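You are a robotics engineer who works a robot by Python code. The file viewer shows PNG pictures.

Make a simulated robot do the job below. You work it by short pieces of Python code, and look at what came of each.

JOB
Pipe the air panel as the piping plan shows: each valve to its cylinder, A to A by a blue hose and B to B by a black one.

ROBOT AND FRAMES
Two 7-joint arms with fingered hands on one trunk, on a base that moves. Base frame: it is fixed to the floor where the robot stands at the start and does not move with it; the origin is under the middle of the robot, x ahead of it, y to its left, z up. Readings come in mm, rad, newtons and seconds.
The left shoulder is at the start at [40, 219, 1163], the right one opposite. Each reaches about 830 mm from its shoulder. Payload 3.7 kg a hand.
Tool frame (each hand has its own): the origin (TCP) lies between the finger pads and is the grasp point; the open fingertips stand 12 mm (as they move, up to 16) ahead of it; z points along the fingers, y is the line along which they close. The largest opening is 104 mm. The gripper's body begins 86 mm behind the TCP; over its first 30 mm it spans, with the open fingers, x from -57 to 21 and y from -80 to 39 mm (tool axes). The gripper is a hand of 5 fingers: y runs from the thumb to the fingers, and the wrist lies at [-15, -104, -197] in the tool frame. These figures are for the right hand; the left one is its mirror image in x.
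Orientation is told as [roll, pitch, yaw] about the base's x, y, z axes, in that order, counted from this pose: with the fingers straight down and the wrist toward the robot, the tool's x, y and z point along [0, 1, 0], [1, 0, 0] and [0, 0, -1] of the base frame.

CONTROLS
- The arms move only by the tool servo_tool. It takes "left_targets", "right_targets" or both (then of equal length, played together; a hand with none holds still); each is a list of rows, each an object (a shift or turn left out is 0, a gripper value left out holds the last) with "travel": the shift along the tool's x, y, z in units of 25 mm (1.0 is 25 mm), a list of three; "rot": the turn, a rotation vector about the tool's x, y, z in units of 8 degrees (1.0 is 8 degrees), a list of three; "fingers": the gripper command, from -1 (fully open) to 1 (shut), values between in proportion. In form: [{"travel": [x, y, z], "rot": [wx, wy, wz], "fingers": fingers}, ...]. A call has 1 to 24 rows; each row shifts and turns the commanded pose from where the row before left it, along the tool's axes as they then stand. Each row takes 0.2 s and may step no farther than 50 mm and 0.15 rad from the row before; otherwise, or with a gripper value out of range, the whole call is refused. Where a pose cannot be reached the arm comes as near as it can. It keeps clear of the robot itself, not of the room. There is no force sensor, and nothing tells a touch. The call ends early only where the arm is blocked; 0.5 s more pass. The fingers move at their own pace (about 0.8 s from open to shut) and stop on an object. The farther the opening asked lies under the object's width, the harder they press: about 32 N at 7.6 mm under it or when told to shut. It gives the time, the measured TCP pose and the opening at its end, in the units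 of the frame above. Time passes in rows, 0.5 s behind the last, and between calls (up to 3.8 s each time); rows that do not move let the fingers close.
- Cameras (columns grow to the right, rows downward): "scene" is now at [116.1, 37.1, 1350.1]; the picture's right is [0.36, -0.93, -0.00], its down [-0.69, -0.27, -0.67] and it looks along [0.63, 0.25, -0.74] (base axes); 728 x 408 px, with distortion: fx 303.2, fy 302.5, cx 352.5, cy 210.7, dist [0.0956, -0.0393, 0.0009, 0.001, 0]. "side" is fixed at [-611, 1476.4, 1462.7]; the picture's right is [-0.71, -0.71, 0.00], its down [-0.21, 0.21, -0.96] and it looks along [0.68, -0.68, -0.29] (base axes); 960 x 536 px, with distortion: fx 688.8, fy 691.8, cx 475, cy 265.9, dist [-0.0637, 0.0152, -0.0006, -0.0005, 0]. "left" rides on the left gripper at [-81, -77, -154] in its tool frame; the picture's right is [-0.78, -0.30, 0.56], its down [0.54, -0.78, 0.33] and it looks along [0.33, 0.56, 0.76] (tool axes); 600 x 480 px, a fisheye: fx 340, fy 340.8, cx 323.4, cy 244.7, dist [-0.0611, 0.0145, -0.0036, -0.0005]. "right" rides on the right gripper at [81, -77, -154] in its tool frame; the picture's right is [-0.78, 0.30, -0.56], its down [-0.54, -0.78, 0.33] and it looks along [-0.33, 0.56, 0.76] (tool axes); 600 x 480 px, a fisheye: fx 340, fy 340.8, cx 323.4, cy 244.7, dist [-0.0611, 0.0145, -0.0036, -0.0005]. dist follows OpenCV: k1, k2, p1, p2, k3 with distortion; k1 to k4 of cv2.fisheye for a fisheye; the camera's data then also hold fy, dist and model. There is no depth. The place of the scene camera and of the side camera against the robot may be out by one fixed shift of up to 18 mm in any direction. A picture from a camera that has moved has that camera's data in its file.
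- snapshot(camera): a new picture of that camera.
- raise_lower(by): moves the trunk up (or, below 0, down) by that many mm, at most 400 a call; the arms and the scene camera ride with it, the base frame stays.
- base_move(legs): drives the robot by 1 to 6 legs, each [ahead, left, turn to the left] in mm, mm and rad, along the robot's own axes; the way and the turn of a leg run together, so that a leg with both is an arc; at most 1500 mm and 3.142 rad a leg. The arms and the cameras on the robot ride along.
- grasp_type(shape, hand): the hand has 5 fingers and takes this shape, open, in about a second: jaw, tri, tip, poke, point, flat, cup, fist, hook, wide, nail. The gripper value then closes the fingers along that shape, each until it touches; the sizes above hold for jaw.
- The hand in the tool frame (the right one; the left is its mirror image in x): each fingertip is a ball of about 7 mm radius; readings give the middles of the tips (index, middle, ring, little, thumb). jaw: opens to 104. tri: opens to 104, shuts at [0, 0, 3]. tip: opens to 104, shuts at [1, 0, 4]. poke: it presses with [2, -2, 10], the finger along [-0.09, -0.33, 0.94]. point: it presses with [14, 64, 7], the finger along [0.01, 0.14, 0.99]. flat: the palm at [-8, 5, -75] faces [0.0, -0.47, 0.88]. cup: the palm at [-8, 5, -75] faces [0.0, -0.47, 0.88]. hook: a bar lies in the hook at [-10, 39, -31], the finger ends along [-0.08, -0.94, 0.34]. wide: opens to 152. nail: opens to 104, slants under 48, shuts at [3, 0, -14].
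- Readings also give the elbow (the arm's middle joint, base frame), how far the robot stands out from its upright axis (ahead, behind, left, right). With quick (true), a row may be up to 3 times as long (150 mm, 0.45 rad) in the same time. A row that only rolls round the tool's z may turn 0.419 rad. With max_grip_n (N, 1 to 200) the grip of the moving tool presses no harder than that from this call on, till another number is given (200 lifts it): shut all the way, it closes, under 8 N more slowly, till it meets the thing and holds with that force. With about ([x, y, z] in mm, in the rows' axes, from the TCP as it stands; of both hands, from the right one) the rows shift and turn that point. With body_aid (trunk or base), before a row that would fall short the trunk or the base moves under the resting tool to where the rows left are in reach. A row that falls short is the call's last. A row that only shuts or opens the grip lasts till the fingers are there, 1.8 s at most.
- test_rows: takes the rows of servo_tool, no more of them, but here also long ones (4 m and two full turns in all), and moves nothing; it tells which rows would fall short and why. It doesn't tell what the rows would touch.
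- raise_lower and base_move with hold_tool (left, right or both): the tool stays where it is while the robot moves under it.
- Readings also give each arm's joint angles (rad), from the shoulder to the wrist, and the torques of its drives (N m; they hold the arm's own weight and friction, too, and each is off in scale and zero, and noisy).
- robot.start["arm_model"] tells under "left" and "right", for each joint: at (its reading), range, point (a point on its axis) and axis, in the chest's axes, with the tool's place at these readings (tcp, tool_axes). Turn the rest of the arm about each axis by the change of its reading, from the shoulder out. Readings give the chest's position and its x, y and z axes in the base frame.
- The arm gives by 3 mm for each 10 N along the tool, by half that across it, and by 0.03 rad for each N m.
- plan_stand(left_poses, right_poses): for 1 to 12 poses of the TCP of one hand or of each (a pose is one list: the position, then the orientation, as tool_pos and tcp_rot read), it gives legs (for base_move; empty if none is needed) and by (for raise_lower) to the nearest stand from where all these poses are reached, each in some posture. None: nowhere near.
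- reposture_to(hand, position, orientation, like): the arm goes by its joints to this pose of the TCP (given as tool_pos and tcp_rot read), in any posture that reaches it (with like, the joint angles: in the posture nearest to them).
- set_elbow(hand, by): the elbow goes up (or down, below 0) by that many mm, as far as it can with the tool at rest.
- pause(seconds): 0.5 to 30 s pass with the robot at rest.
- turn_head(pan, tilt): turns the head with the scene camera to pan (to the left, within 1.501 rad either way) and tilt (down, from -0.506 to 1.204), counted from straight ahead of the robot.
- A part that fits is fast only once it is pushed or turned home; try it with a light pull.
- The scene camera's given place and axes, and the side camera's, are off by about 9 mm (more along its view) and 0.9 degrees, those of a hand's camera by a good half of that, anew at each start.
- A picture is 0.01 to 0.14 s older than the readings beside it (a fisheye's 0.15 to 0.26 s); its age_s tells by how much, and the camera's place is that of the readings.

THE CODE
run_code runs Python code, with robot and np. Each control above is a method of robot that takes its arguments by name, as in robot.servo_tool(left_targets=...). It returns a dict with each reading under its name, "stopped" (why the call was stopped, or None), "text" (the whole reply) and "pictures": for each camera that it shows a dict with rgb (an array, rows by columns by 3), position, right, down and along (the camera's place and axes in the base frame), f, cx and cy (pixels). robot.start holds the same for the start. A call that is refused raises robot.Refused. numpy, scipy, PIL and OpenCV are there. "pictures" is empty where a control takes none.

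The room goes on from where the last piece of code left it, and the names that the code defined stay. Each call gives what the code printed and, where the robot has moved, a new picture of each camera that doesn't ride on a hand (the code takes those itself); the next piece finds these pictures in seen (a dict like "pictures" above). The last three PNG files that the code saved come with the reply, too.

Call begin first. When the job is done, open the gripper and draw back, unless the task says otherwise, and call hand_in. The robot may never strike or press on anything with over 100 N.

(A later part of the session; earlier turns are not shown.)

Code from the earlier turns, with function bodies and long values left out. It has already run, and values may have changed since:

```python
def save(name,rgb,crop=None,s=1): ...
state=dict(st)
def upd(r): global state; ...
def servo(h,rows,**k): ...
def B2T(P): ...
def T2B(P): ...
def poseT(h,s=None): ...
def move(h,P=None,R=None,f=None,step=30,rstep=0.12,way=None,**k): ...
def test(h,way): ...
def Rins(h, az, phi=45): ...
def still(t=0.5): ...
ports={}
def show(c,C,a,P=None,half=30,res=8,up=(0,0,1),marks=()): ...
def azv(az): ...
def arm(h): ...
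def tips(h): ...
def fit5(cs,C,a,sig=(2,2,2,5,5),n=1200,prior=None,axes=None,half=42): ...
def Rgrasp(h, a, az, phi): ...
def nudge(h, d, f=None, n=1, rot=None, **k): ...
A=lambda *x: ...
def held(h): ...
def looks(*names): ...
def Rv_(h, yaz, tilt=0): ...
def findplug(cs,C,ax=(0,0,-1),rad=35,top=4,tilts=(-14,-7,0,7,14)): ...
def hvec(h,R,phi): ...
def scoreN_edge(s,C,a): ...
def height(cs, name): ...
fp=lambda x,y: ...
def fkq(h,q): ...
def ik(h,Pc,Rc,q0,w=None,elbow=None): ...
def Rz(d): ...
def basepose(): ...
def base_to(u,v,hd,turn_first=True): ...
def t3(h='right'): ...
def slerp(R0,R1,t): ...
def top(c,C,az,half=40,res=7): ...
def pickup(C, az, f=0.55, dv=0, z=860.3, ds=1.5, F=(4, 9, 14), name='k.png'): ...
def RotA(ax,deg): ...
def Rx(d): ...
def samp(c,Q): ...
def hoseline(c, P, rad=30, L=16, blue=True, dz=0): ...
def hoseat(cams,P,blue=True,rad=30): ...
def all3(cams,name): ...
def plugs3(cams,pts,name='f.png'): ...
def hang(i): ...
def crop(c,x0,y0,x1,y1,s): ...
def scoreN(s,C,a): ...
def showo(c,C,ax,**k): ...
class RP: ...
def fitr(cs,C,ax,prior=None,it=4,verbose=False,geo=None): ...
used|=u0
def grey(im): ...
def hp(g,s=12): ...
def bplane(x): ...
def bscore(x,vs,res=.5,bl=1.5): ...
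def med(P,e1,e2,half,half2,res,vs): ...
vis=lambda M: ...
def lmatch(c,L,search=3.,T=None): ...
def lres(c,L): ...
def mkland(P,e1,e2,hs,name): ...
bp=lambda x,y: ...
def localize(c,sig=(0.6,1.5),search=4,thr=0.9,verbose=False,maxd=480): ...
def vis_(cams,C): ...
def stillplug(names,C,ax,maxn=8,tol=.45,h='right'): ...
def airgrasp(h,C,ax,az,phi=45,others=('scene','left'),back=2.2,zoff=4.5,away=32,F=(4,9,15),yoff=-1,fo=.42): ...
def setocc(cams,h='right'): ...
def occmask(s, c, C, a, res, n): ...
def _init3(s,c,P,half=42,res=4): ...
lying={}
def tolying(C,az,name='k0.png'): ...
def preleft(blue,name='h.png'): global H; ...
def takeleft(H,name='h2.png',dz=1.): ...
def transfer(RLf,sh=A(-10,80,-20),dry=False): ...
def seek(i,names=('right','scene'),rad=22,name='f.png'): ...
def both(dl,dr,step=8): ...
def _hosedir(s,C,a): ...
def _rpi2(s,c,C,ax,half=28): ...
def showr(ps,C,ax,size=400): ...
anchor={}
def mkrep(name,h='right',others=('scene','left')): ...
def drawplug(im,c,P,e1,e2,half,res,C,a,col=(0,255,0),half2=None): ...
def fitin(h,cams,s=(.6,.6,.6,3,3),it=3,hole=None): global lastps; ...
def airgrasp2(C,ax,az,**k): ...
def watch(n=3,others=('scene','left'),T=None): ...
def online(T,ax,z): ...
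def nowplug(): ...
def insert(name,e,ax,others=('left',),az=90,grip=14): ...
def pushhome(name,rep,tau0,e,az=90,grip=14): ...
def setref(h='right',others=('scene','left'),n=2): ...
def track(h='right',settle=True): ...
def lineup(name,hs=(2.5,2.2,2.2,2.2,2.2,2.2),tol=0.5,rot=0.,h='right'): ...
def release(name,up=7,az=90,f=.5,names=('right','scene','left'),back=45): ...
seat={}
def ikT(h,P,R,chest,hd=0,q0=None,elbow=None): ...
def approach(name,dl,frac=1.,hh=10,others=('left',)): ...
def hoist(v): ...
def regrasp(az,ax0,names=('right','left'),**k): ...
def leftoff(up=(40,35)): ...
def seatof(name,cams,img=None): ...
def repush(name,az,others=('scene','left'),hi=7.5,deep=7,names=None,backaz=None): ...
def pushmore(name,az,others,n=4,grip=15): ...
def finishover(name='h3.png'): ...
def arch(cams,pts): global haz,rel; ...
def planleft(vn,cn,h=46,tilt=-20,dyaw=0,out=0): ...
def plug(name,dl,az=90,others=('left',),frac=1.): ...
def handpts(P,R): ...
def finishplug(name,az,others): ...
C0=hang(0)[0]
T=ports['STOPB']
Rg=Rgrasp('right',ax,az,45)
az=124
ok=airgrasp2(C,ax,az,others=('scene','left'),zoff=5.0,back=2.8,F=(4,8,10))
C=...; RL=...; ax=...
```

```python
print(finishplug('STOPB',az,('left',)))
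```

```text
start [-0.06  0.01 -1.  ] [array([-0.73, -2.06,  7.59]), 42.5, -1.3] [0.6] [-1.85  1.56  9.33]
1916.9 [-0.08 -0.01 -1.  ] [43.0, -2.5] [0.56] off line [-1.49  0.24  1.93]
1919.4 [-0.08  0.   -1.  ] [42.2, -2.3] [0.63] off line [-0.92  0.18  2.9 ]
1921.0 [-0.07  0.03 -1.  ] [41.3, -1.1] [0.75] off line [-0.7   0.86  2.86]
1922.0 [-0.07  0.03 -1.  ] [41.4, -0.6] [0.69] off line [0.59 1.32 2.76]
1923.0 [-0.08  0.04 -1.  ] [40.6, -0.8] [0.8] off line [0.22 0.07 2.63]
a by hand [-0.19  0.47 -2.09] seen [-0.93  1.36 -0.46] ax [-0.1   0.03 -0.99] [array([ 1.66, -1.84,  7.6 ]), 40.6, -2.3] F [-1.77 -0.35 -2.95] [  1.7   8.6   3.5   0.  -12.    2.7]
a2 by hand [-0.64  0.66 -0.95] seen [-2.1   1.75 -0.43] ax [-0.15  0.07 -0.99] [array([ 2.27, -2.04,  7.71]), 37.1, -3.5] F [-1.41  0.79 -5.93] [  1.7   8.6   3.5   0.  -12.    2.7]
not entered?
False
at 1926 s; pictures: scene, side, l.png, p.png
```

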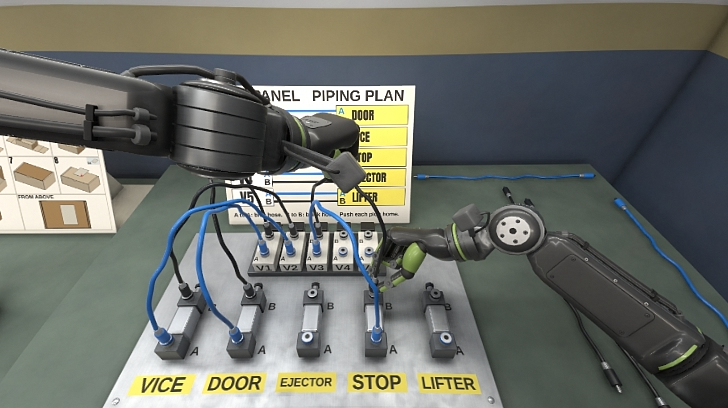

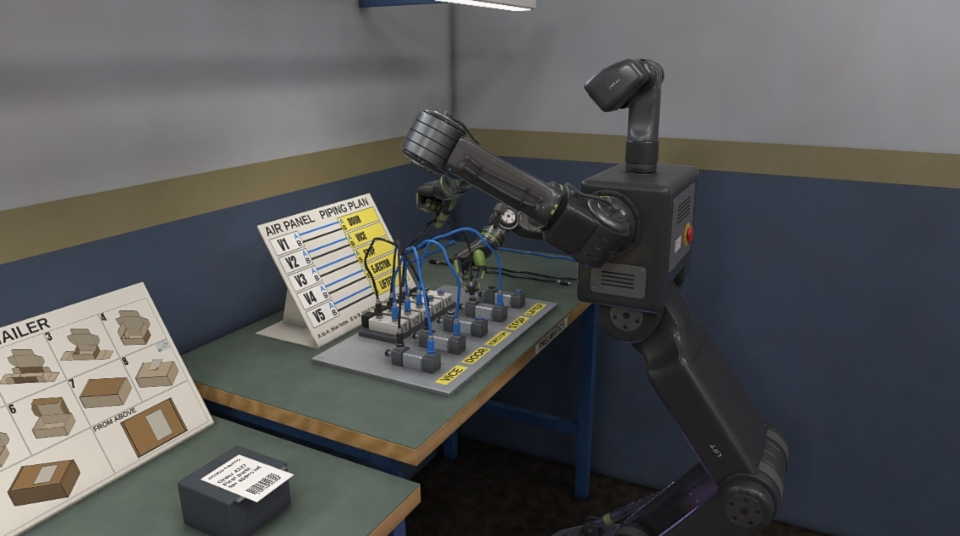

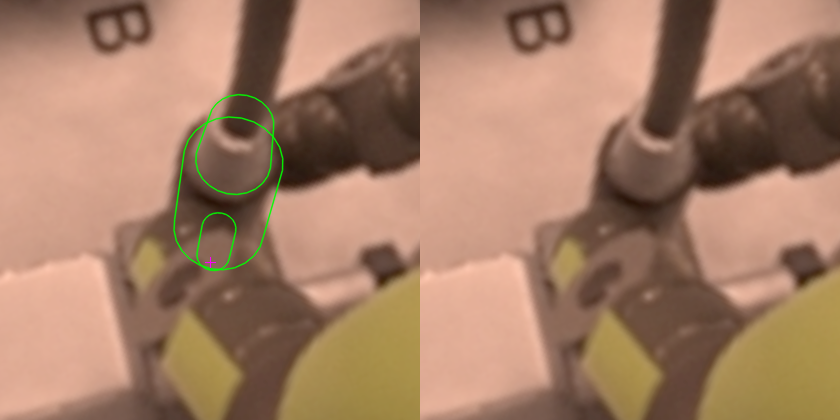

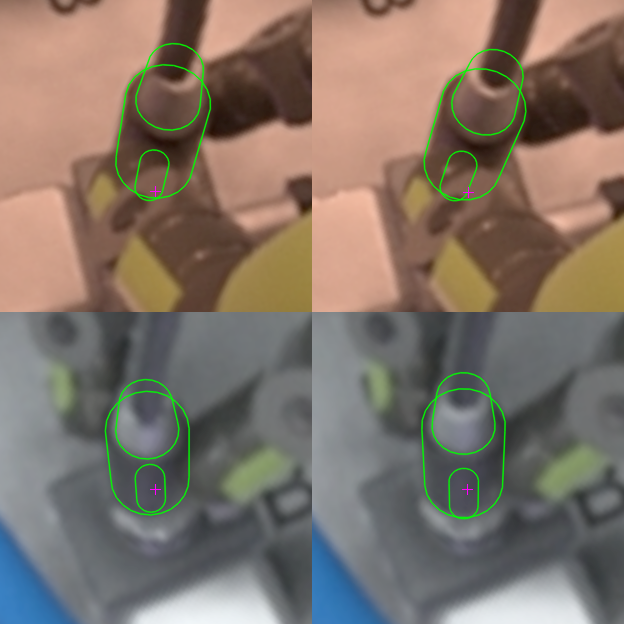

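```python
nudge('right',A(0,0,7),n=2); anchor['right']=None
setref(others=('left',)); print(tips('right')[0].ravel(),state['right_grip_width'])
```

```text
ref 1927.4 [-0.13  0.09 -0.99] [array([ 1.5 , -2.2 ,  8.75]), 36.4, -1.4] [0.55, 0.52] [ 4.18 -2.09  5.11] -4.5
ref 1928.0 [-0.13  0.09 -0.99] [array([ 1.5 , -2.2 ,  8.75]), 36.4, -1.4] [0.52, 0.52] [ 4.18 -2.09  5.11] -4.5
[  1.7   8.6   3.5   0.4 -13.1   2.1] 7.1
at 1928 s; pictures: scene, side, r.png
```

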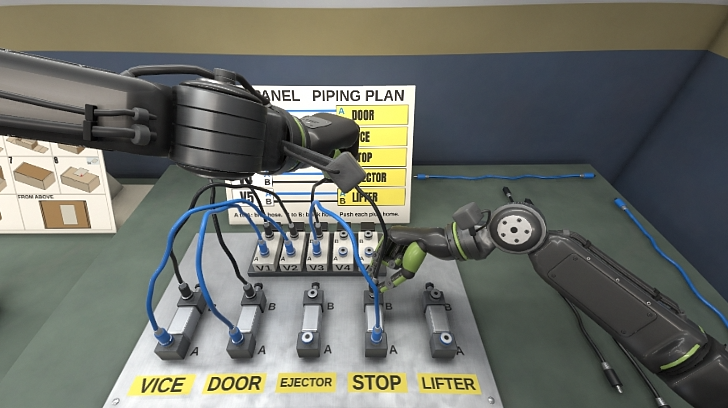

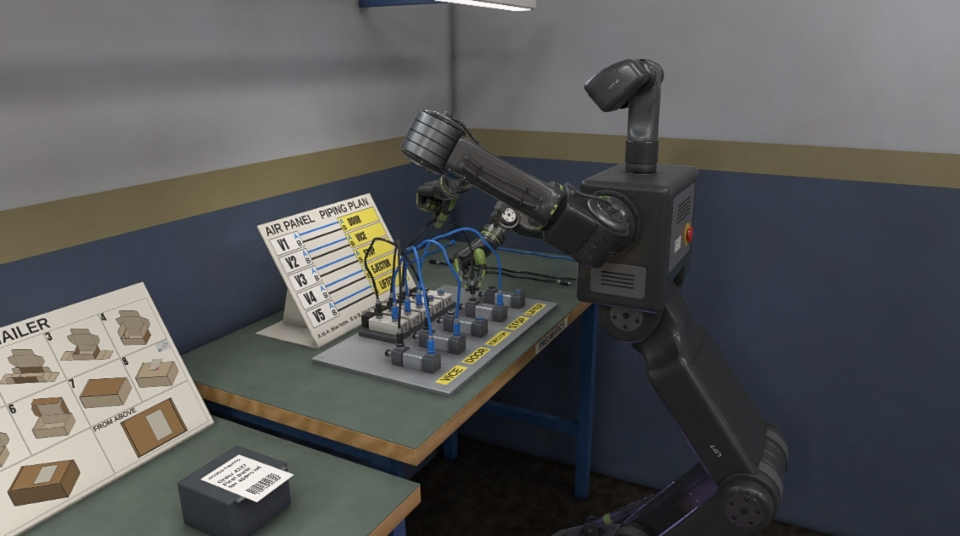

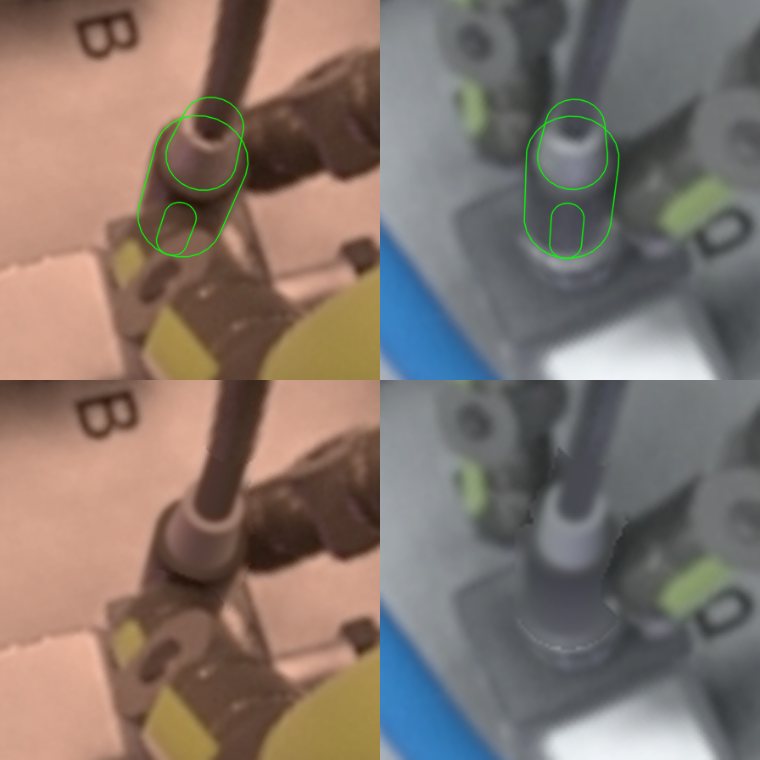

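```python
PL,RL=poseT('left'); move('left',PL+A(3,6,-3),RL,step=5)
C,ax=approach('STOPB',A(0,0,0),.6,hh=6,others=('left',)); print(tips('right')[0].ravel())
print(finishplug('STOPB',az,('left',)))
```

```text
ref 1930.1 [-0.06  0.06 -1.  ] [array([ 1.46, -1.54,  9.91]), 35.0, -1.6] [0.53, 0.55] [ 4.65 -1.39  5.35] -5.6
ref 1935.0 [-0.1   0.14 -0.99] [array([ 3.75, -1.89, 10.65]), 29.9, -0.5] [0.54, 0.42] [ 6.53 -1.84  5.82] -5.6
[  1.    7.5   3.9  -0.2 -12.4   2.7]
start [-0.09  0.12 -0.99] [array([ 3.27, -1.89, 10.71]), 31.4, -0.8] [0.59] [-0.72  3.83  6.59]
1936.1 [-0.07  0.09 -0.99] [33.2, -1.0] [0.62] off line [ 0.45 -0.94  2.09]
1937.1 [-0.1   0.06 -0.99] [33.6, -3.1] [0.66] off line [-0.15 -1.36  1.97]
1938.0 [-0.1   0.07 -0.99] [32.9, -3.1] [0.68] off line [0.7  0.51 1.88]
1938.9 [-0.11  0.08 -0.99] [32.7, -3.0] [0.71] off line [0.52 0.11 2.88]
a by hand [-1.03  1.09 -3.55] seen [-0.09 -2.23 -9.11] ax [-0.1  -0.06 -0.99] [array([-1.23, -1.66, 14.16]), 39.2, -7.2] F [-0.32  0.86 -0.69] [ 2.6  2.4  3.8  0.2 -7.8  2.7]
p0 by hand [ -3.5   -1.93 -15.97] seen [ -2.24  -2.71 -15.9 ] ax [-0.17 -0.17 -0.97] [array([-2.83,  0.01, 18.4 ]), 42.5, -13.9] F [-1.88 -0.13 -0.85] [ 2.3  3.6  4.5 -1.3 -7.6  4.5]
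False
at 1943 s; pictures: scene, side, r.png, l.png, p.png
```

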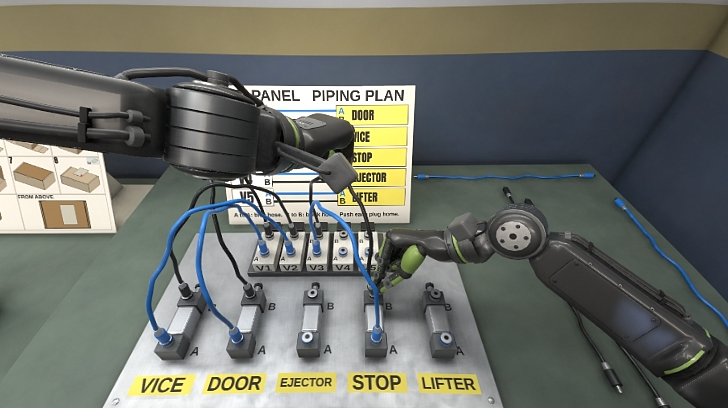

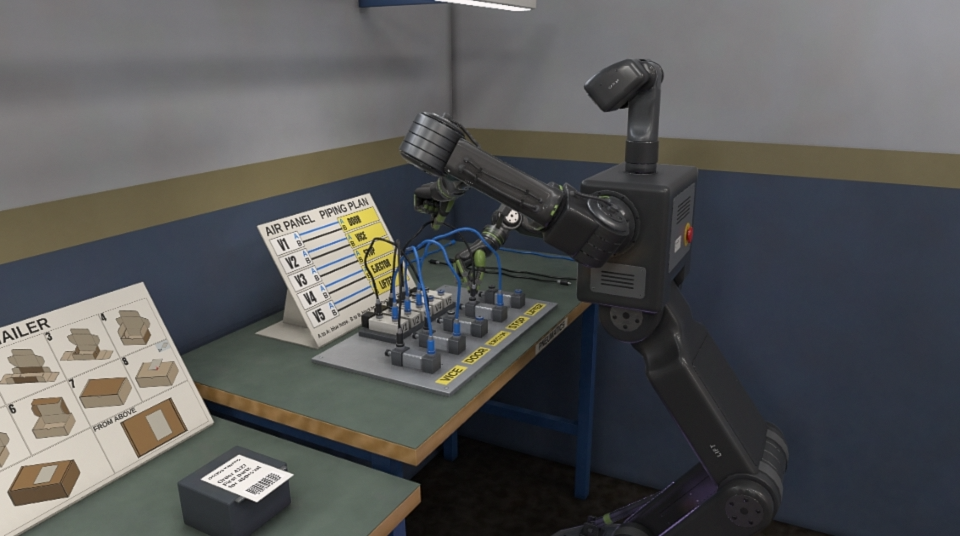

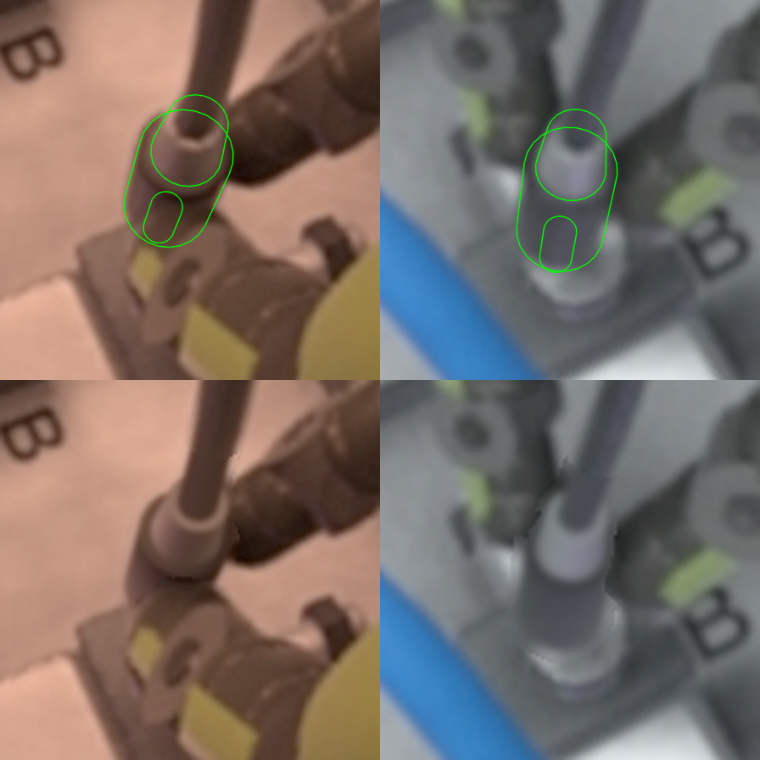

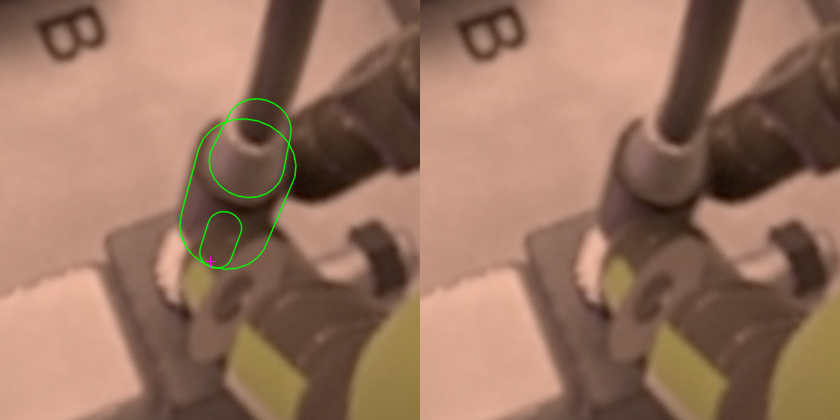

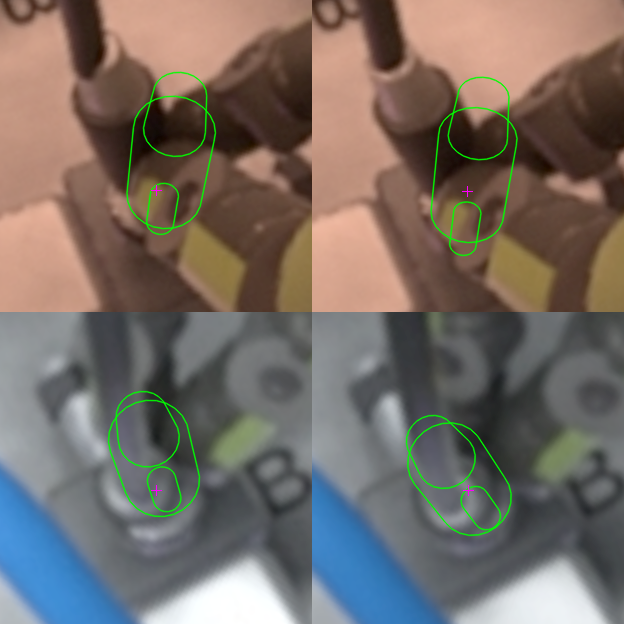

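```python
nudge('right',-14*azv(az)+A(0,0,4),n=3); servo('right',[{'fingers':.42},{},{}],max_grip_n=4); nudge('right',-12*azv(az)+A(0,0,4),n=2); still(1.5)
cams=looks('right','scene','left'); setocc(cams); all3(cams,'a.png')
cs=[cams[0],cams[2]]
C,ax,f=findplug(cs,T+A(-2,3,18),A(.05,-.15,-1),rad=14); C,ax,f,ps=fitr(cs,C,ax); print(C,ax,f,C+20*ax-T)
save('f.png',np.hstack([show(c,C,ax,half=45,res=5) for c in cams]))
```

```text
[605.55 179.76 922.39] [-0.11  0.12 -0.99] [0.55, 0.59] [-0.54 -0.09 -0.46]
at 1948 s; pictures: scene, side, a.png, f.png
```

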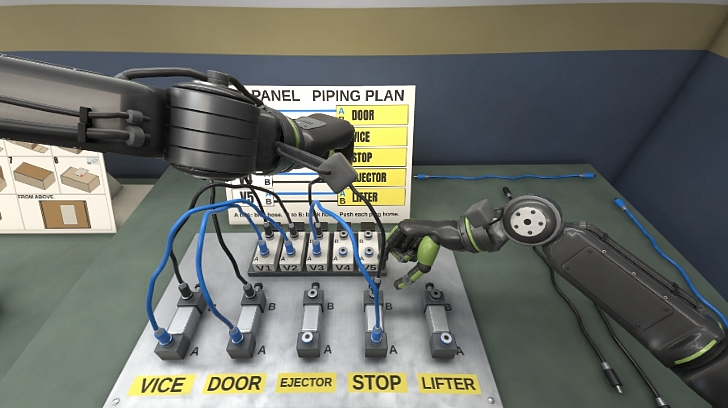

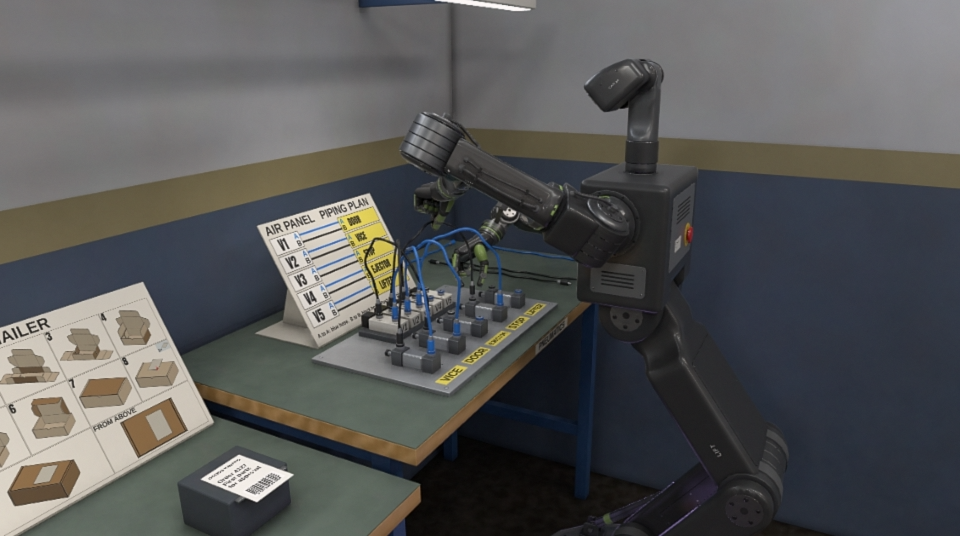

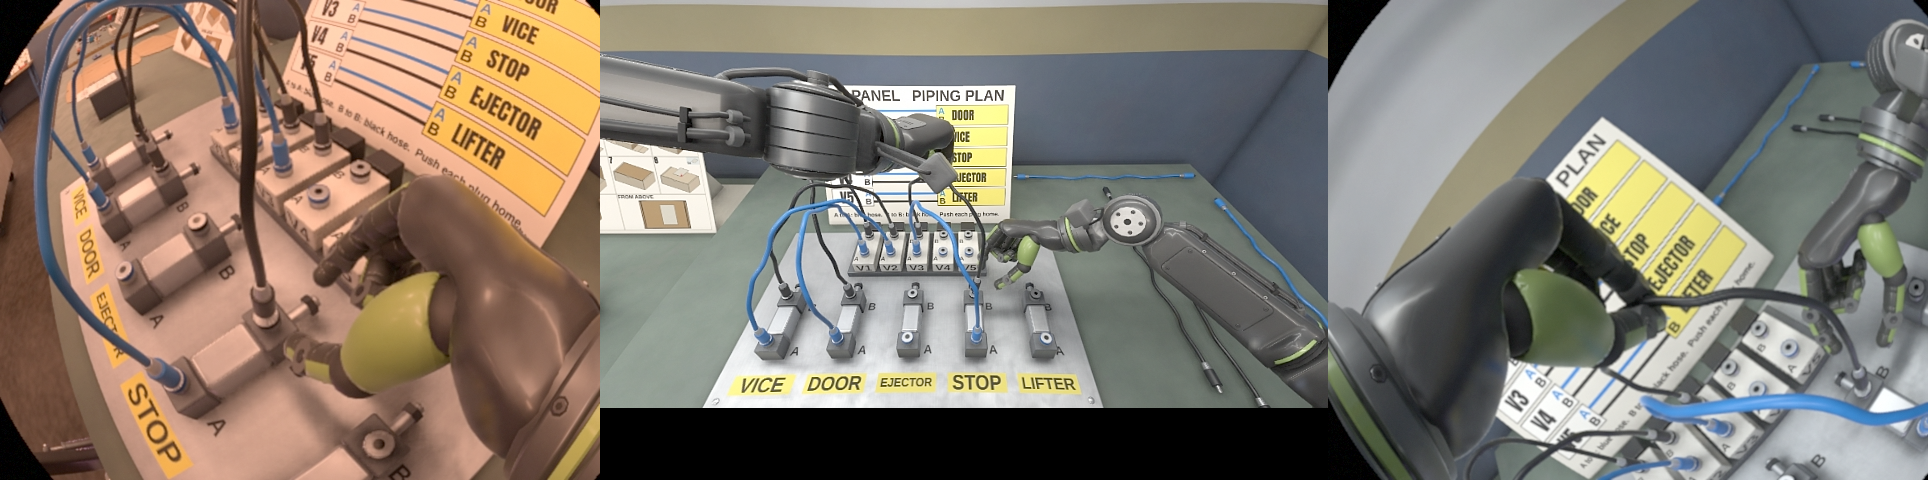

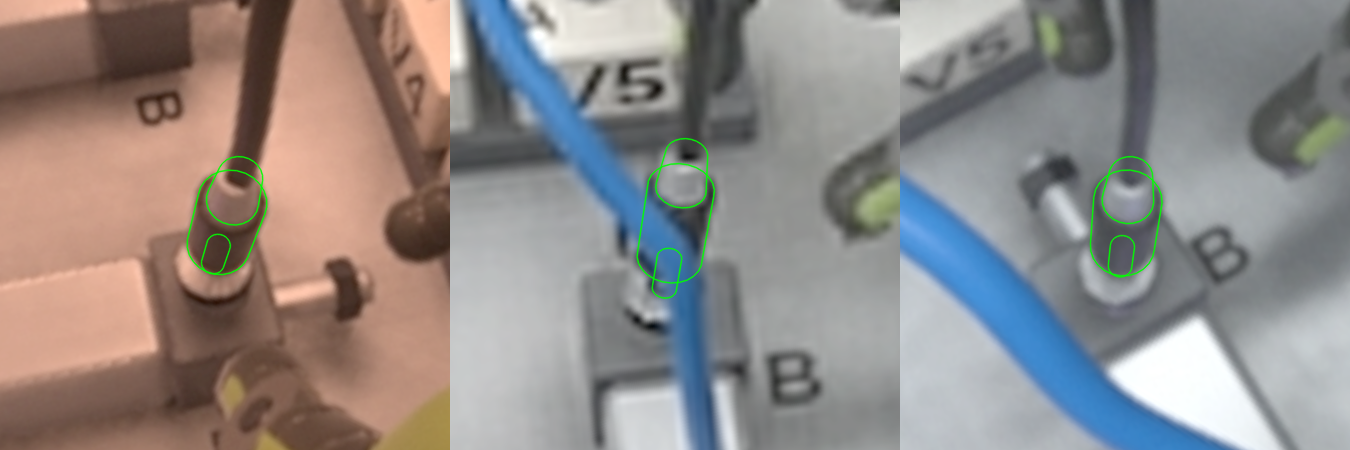

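```python
az=122
ok=airgrasp2(C,ax,az,others=('left',),zoff=4.6,back=2.8,F=(4,8,11),away=26); print(ok)
if ok:
    rep=mkrep('STOPB',others=('left',)); tau0=np.array(state['right_joint torques']); e=rep('s'); print(e)
```

```text
near [605.56 179.73 922.53] (array([16.83, -0.2 , 25.59]), 45.9, 0.6) [0.37, 0.55]
in [605.52 179.8  922.49] (array([-2.58, -0.81,  7.12]), 45.6, 0.3) [0.41, 0.5]
F 4 [  1.4   9.6   3.9   0.  -13.8   2.2] 9.6
F 8 [  1.2   9.3   3.6  -0.1 -13.1   3.2] 7.6
F 11 [  2.3   9.5   4.2  -0.1 -13.1   3.2] 6.5
held [array([-1.25, -1.06,  7.65]), 46.9, 1.7] [0.45, 0.36]
anchor 4.596619161506579
True
s by hand [-0.63  0.53  0.26] seen [-0.7   0.54  0.14] ax [-0.07  0.11 -0.99] [array([-1.31, -1.07,  7.77]), 46.9, 1.6] F [-0.14 -0.44  0.05] [  2.3   9.5   4.2  -0.1 -13.1   3.2]
[-0.7   0.54  0.14]
at 1956 s; pictures: scene, side, g.png, p.png
```

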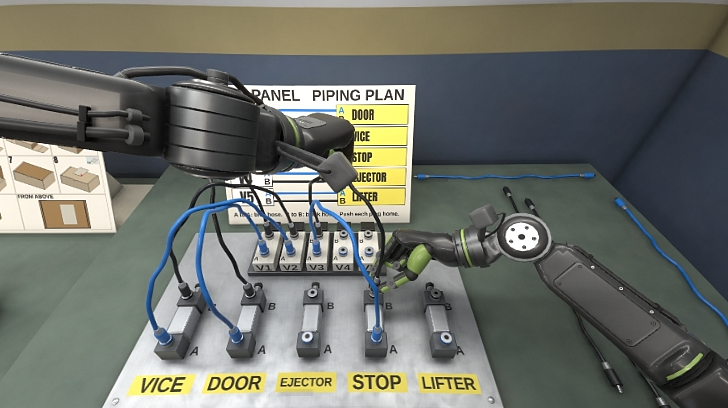

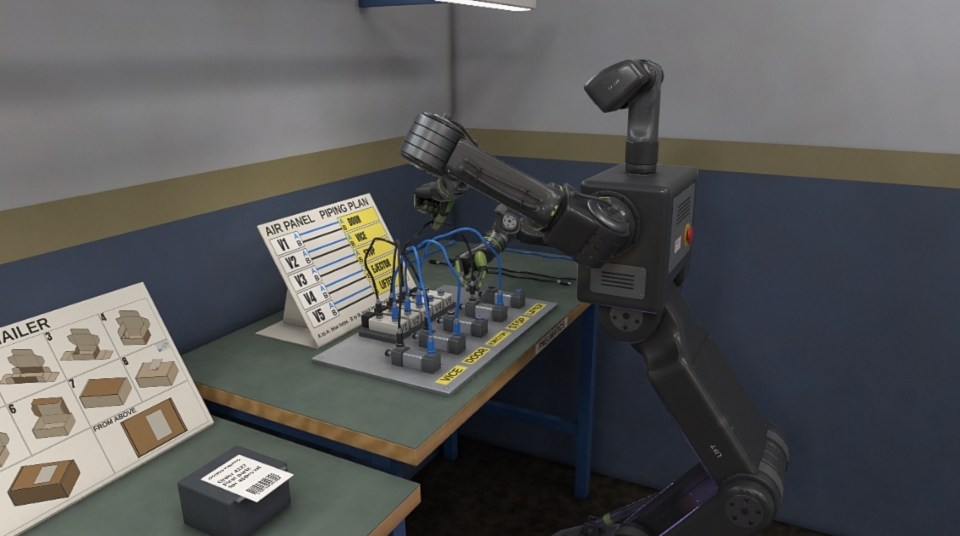

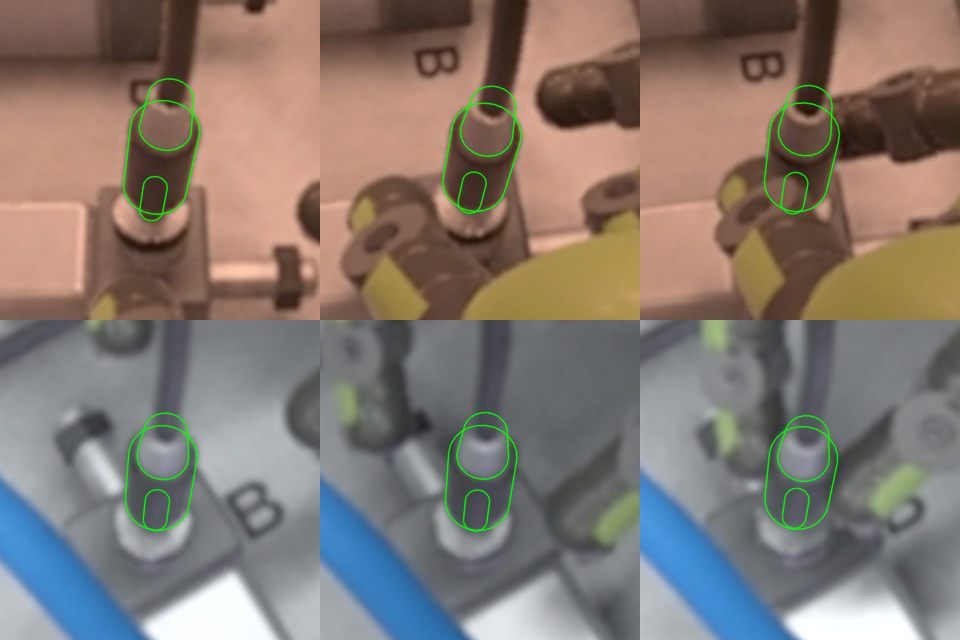

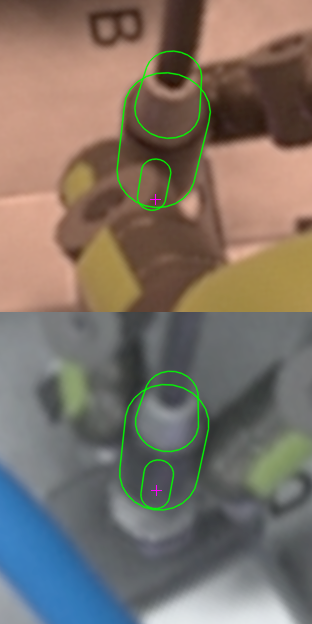

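```python
C,ax=nowplug(); print(insert('STOPB',e,ax,others=('left',),az=az))
```

```text
a by hand [-0.14 -0.58 -2.29] seen [-0.77 -0.34 -1.78] ax [-0.09  0.1  -0.99] [array([-0.62, -0.98,  7.88]), 46.8, 0.1] F [-0.07  1.34 -2.53] [  2.3   9.5   4.2   1.2 -13.    3.3]
p0 by hand [-0.38  3.16 -4.07] seen [-0.25 -0.07 -3.6 ] ax [-0.06 -0.04 -1.  ] [array([-0.19, -0.89,  7.49]), 54.4, -2.9] F [-0.98  2.83 -5.52] [  2.3   9.5   4.2   1.4 -13.4   2.4]
p1 by hand [ 0.59 -0.72 -5.79] seen [-0.39 -0.19 -5.  ] ax [-0.1  -0.04 -0.99] [array([ 0.75, -0.88,  7.54]), 53.3, -4.6] F [ -1.61   2.02 -10.46] [  1.1   8.8   3.6   2.9 -12.1   2.4]
p2 by hand [-0.8  -0.96 -9.18] seen [-0.32 -0.36 -5.87] ax [-0.01 -0.06 -1.  ] [array([ 4.48, -1.37,  6.96]), 57.4, -1.3] F [ -3.75   1.71 -12.43] [  0.8   7.1   4.1   1.  -11.3   1.8]
p3 by hand [  2.64  -4.78 -15.78] seen [ -1.52   0.3  -17.97] ax [-0.08  0.03 -1.  ] [array([ 5.07, -2.12, 11.61]), 50.6, -1.5] F [-7.77  5.72 -5.76] [ 2.2  4.7  3.4  0.1 -6.6  0.9]
False
at 1964 s; pictures: scene, side, p.png
```

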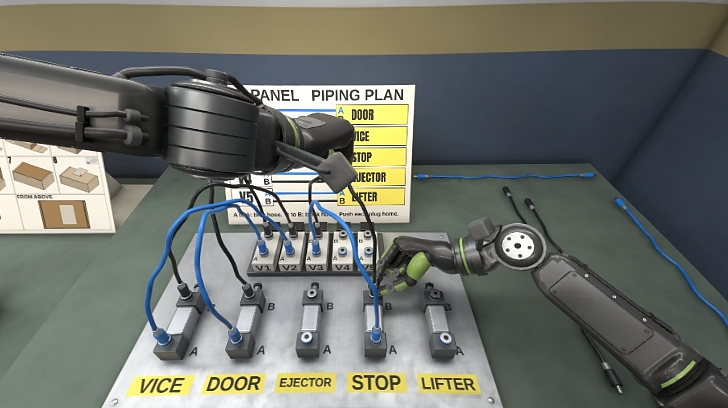

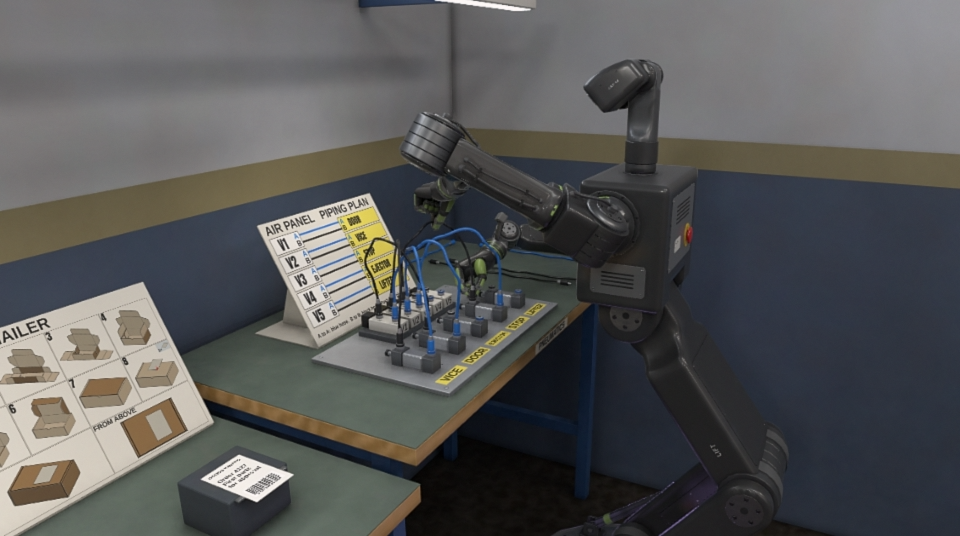

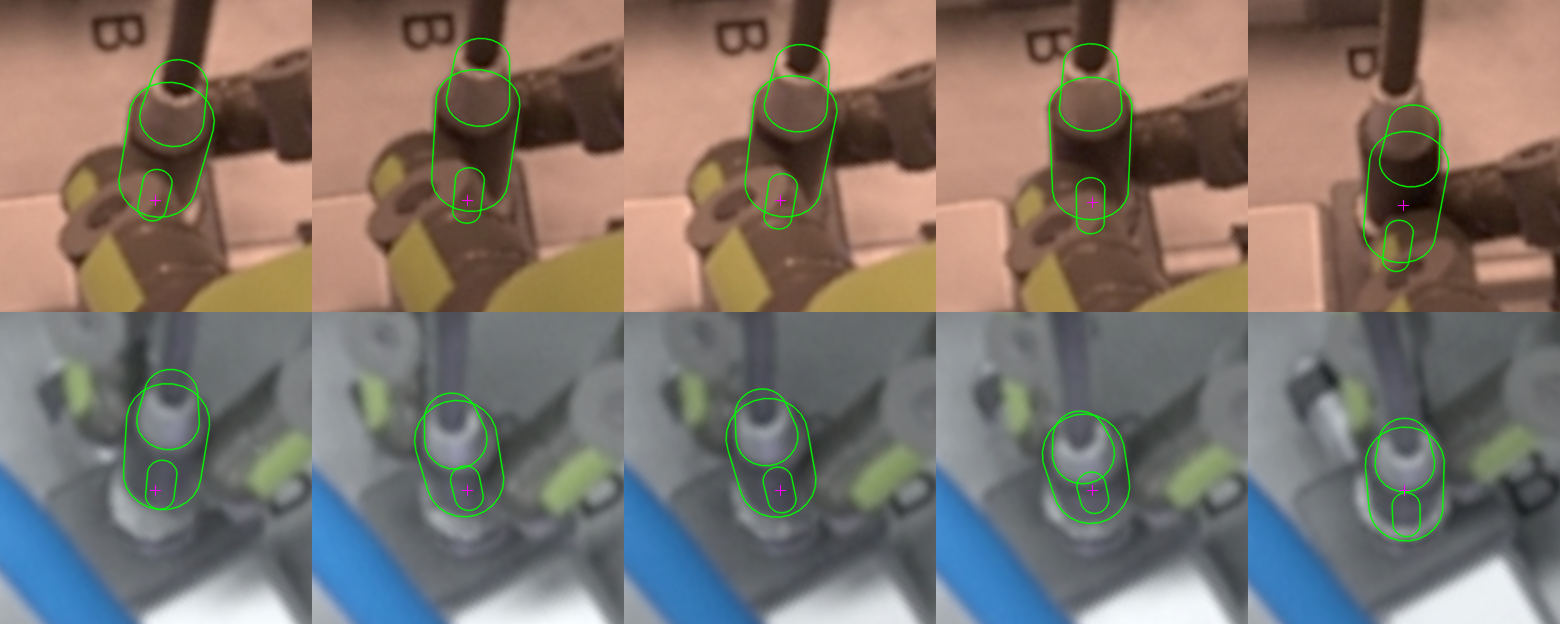

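```python
nudge('right',-12*azv(az)+A(0,0,7),n=3); servo('right',[{'fingers':.42},{},{}],max_grip_n=4); nudge('right',-14*azv(az)+A(0,0,12),n=2); still(.6)
cams=looks('right','left'); setocc(cams)
C,ax,f=fit5(cams,T+A(0,0,12),A(0,0,-1),(1,1,3,3,3)); C,ax,f,ps=fitr(cams,C,ax); print(C-T,ax,f)
save('f.png',np.hstack([show(c,C,ax,half=30,res=7) for c in cams]))
```

```text
[-0.29  0.13 10.44] [ 0.01 -0.01 -1.  ] [0.48, 0.62]
at 1973 s; pictures: scene, side, f.png
```

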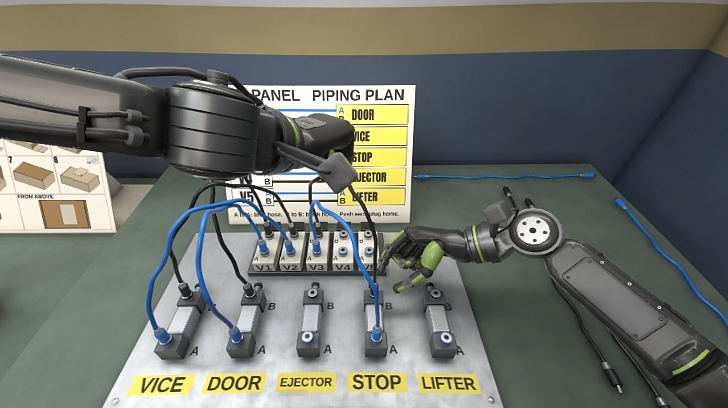

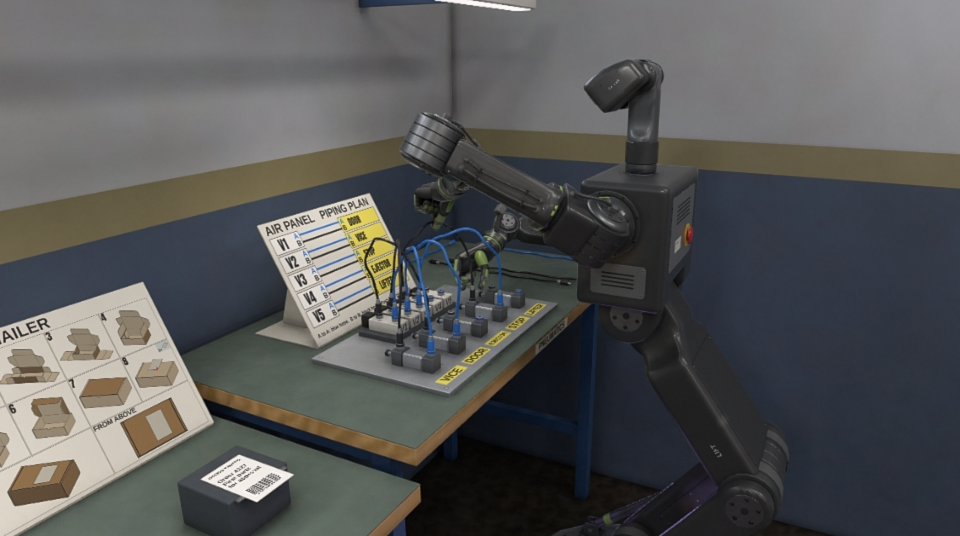

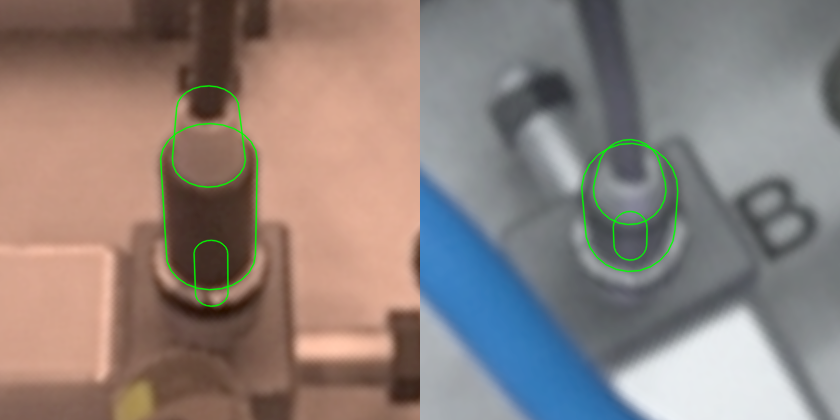

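```python
used.add('STOPB'); seat['STOPB']=(C-T,ax); anchor['right']=None
move('right',way=[(A(630,110,970),Rins('right',115,45)),(A(600,40,1030),Rins('right',95,45))])
leftoff((45,40))
def tostand():
    move('left',A(610,290,1265),Rv_('left',-70,-20),step=20); arm('left')
    base_to(130,200,0)
    if B2T(state['right_elbow'])[2]>1100: upd(robot.set_elbow(hand='right',by=float(1060-B2T(state['right_elbow'])[2])))
    arm('right')
tostand()
C,az=tolying(*lying['k3'])
```

```text
miss right [-1.79  1.36  2.5 ] 0.5
left q [ 2.16  0.81 -1.55  1.72  2.29 -0.96 -0.25] elbow [ 405.9   669.58 1301.3 ] tcp [ 609.03  291.47 1265.5 ] w 21.9
base (array([ 128.35,  197.5 , 1170.8 ]), np.float64(0.01974294797177761)) [492.0, 339.0, 499.0, 600.0]
right q [ 0.41  1.2  -0.26  2.14  1.54 -0.94  0.82] elbow [ 230.04 -312.3  1068.8 ] tcp [ 558.13   -0.19 1027.1 ] w 26.2
miss right [ 2.34 -1.75  0.9 ] 0.6
right q [-0.09  1.19  0.23  1.72  1.87 -1.7  -1.45] elbow [ 176.86 -316.96 1060.1 ] tcp [ 448.84 -214.71  904.7 ] w 23.0
[ 448.77 -215.38  856.2 ] 176.45837102760302 65.84386172209153
at 1993 s; pictures: scene, side, k0.png
```

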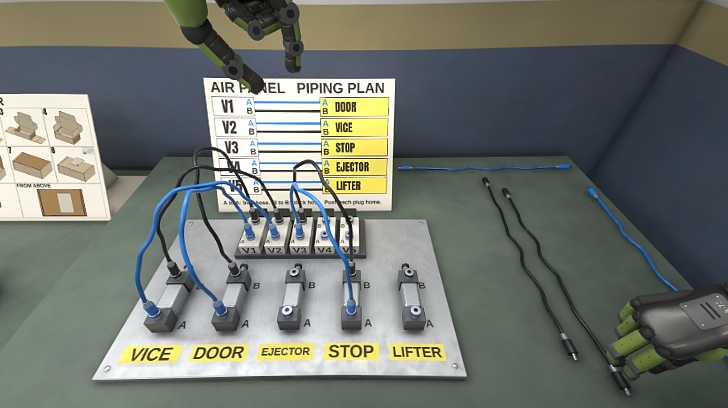

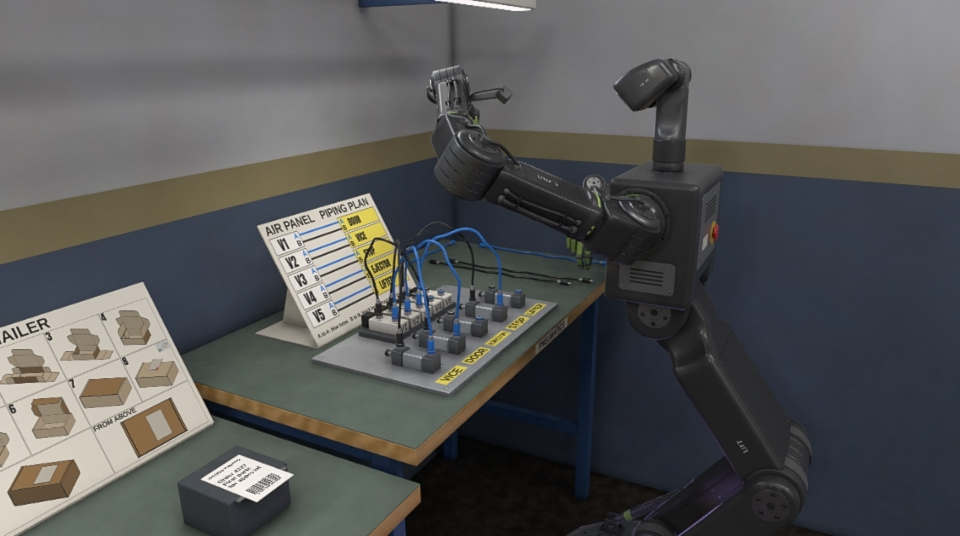

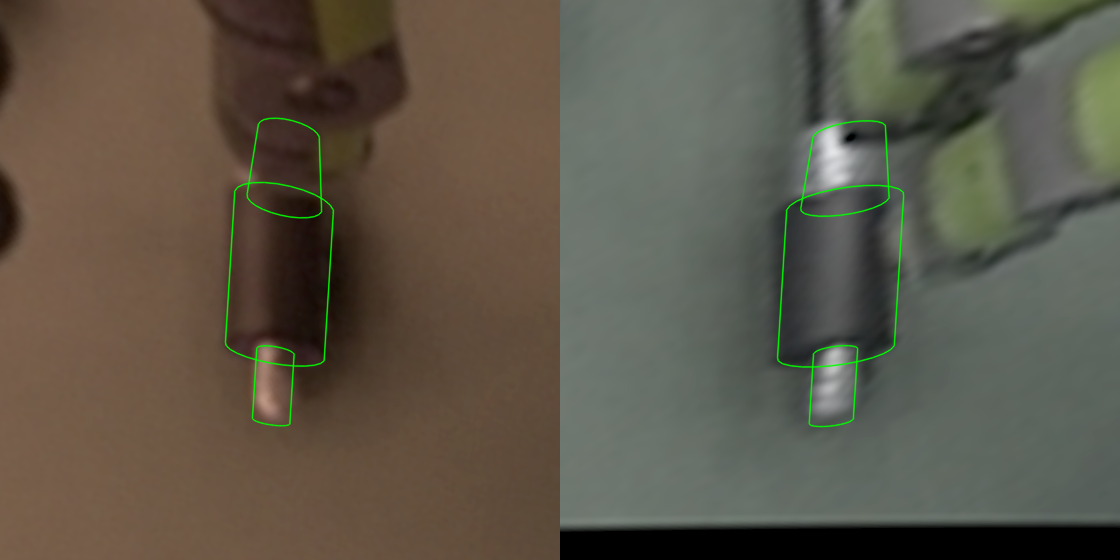

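```python
pickup(C,179,f=.55)
if held('right')>19 and hoist(-260):
    upd(robot.set_elbow(hand='right',by=-65)); arm('right'); preleft(False)
```

```text
plug [ 449.59 -215.12  856.2 ] 180.0580554416914 93.07839968527207 cam-tool [ 0.34 -0.94  0.16]
down [ 451.26 -214.3   862.4 ] [  9.1  18.9   4.   -9.1  19.3   4.   -0.7 -19.9   3. ] [ 0.92  1.52 -3.42]
4 [  8.3   9.4   4.   -7.5  10.2   3.9  -0.1 -13.8   4.4] 5.8
9 [  8.5  10.1   3.6  -8.5   9.6   4.3   0.3 -12.7   2.6] 6.6
14 [  8.5  10.1   3.6  -8.3   9.9   3.5   0.3 -12.7   2.6] 7.3
up [  8.5  10.1   3.6  -8.3   9.9   3.5   0.3 -12.7   2.6] 7.2
[  8.5  10.1   3.6  -9.3  10.    3.9  -0.2 -13.1   2.8]
right q [ 1.46  0.87 -0.31  1.56  1.44 -1.17  1.54] elbow [ 378.22 -253.46 1167.4 ] tcp [ 660.99  -68.03 1449.7 ] w 6.2
right q [ 1.43  0.6   0.01  1.54  1.19 -1.45  1.46] elbow [ 429.51 -198.24 1152.9 ] tcp [ 660.84  -68.19 1449.5 ] w 6.2
left q [ 1.87  0.11 -1.45  1.59  0.85 -1.04  2.4 ] elbow [ 467.82  432.94 1265.  ] tcp [ 655.39   -4.93 1230.1 ] w 35.2
[ 667.37  -66.58 1230.  ] [array([18.1,  0.2,  0.2]), array([32.6,  0. , -0. ])]
[ 667.37  -66.58 1230.  ] [array([17. ,  0.2,  0.2]), array([32.3,  0. , -0. ])]
[ 667.83  -66.77 1230.  ] [array([18.9,  0. ,  0.2]), array([32.5,  0. , -0. ])]
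at 2026 s; pictures: scene, side, k.png, h.png
```

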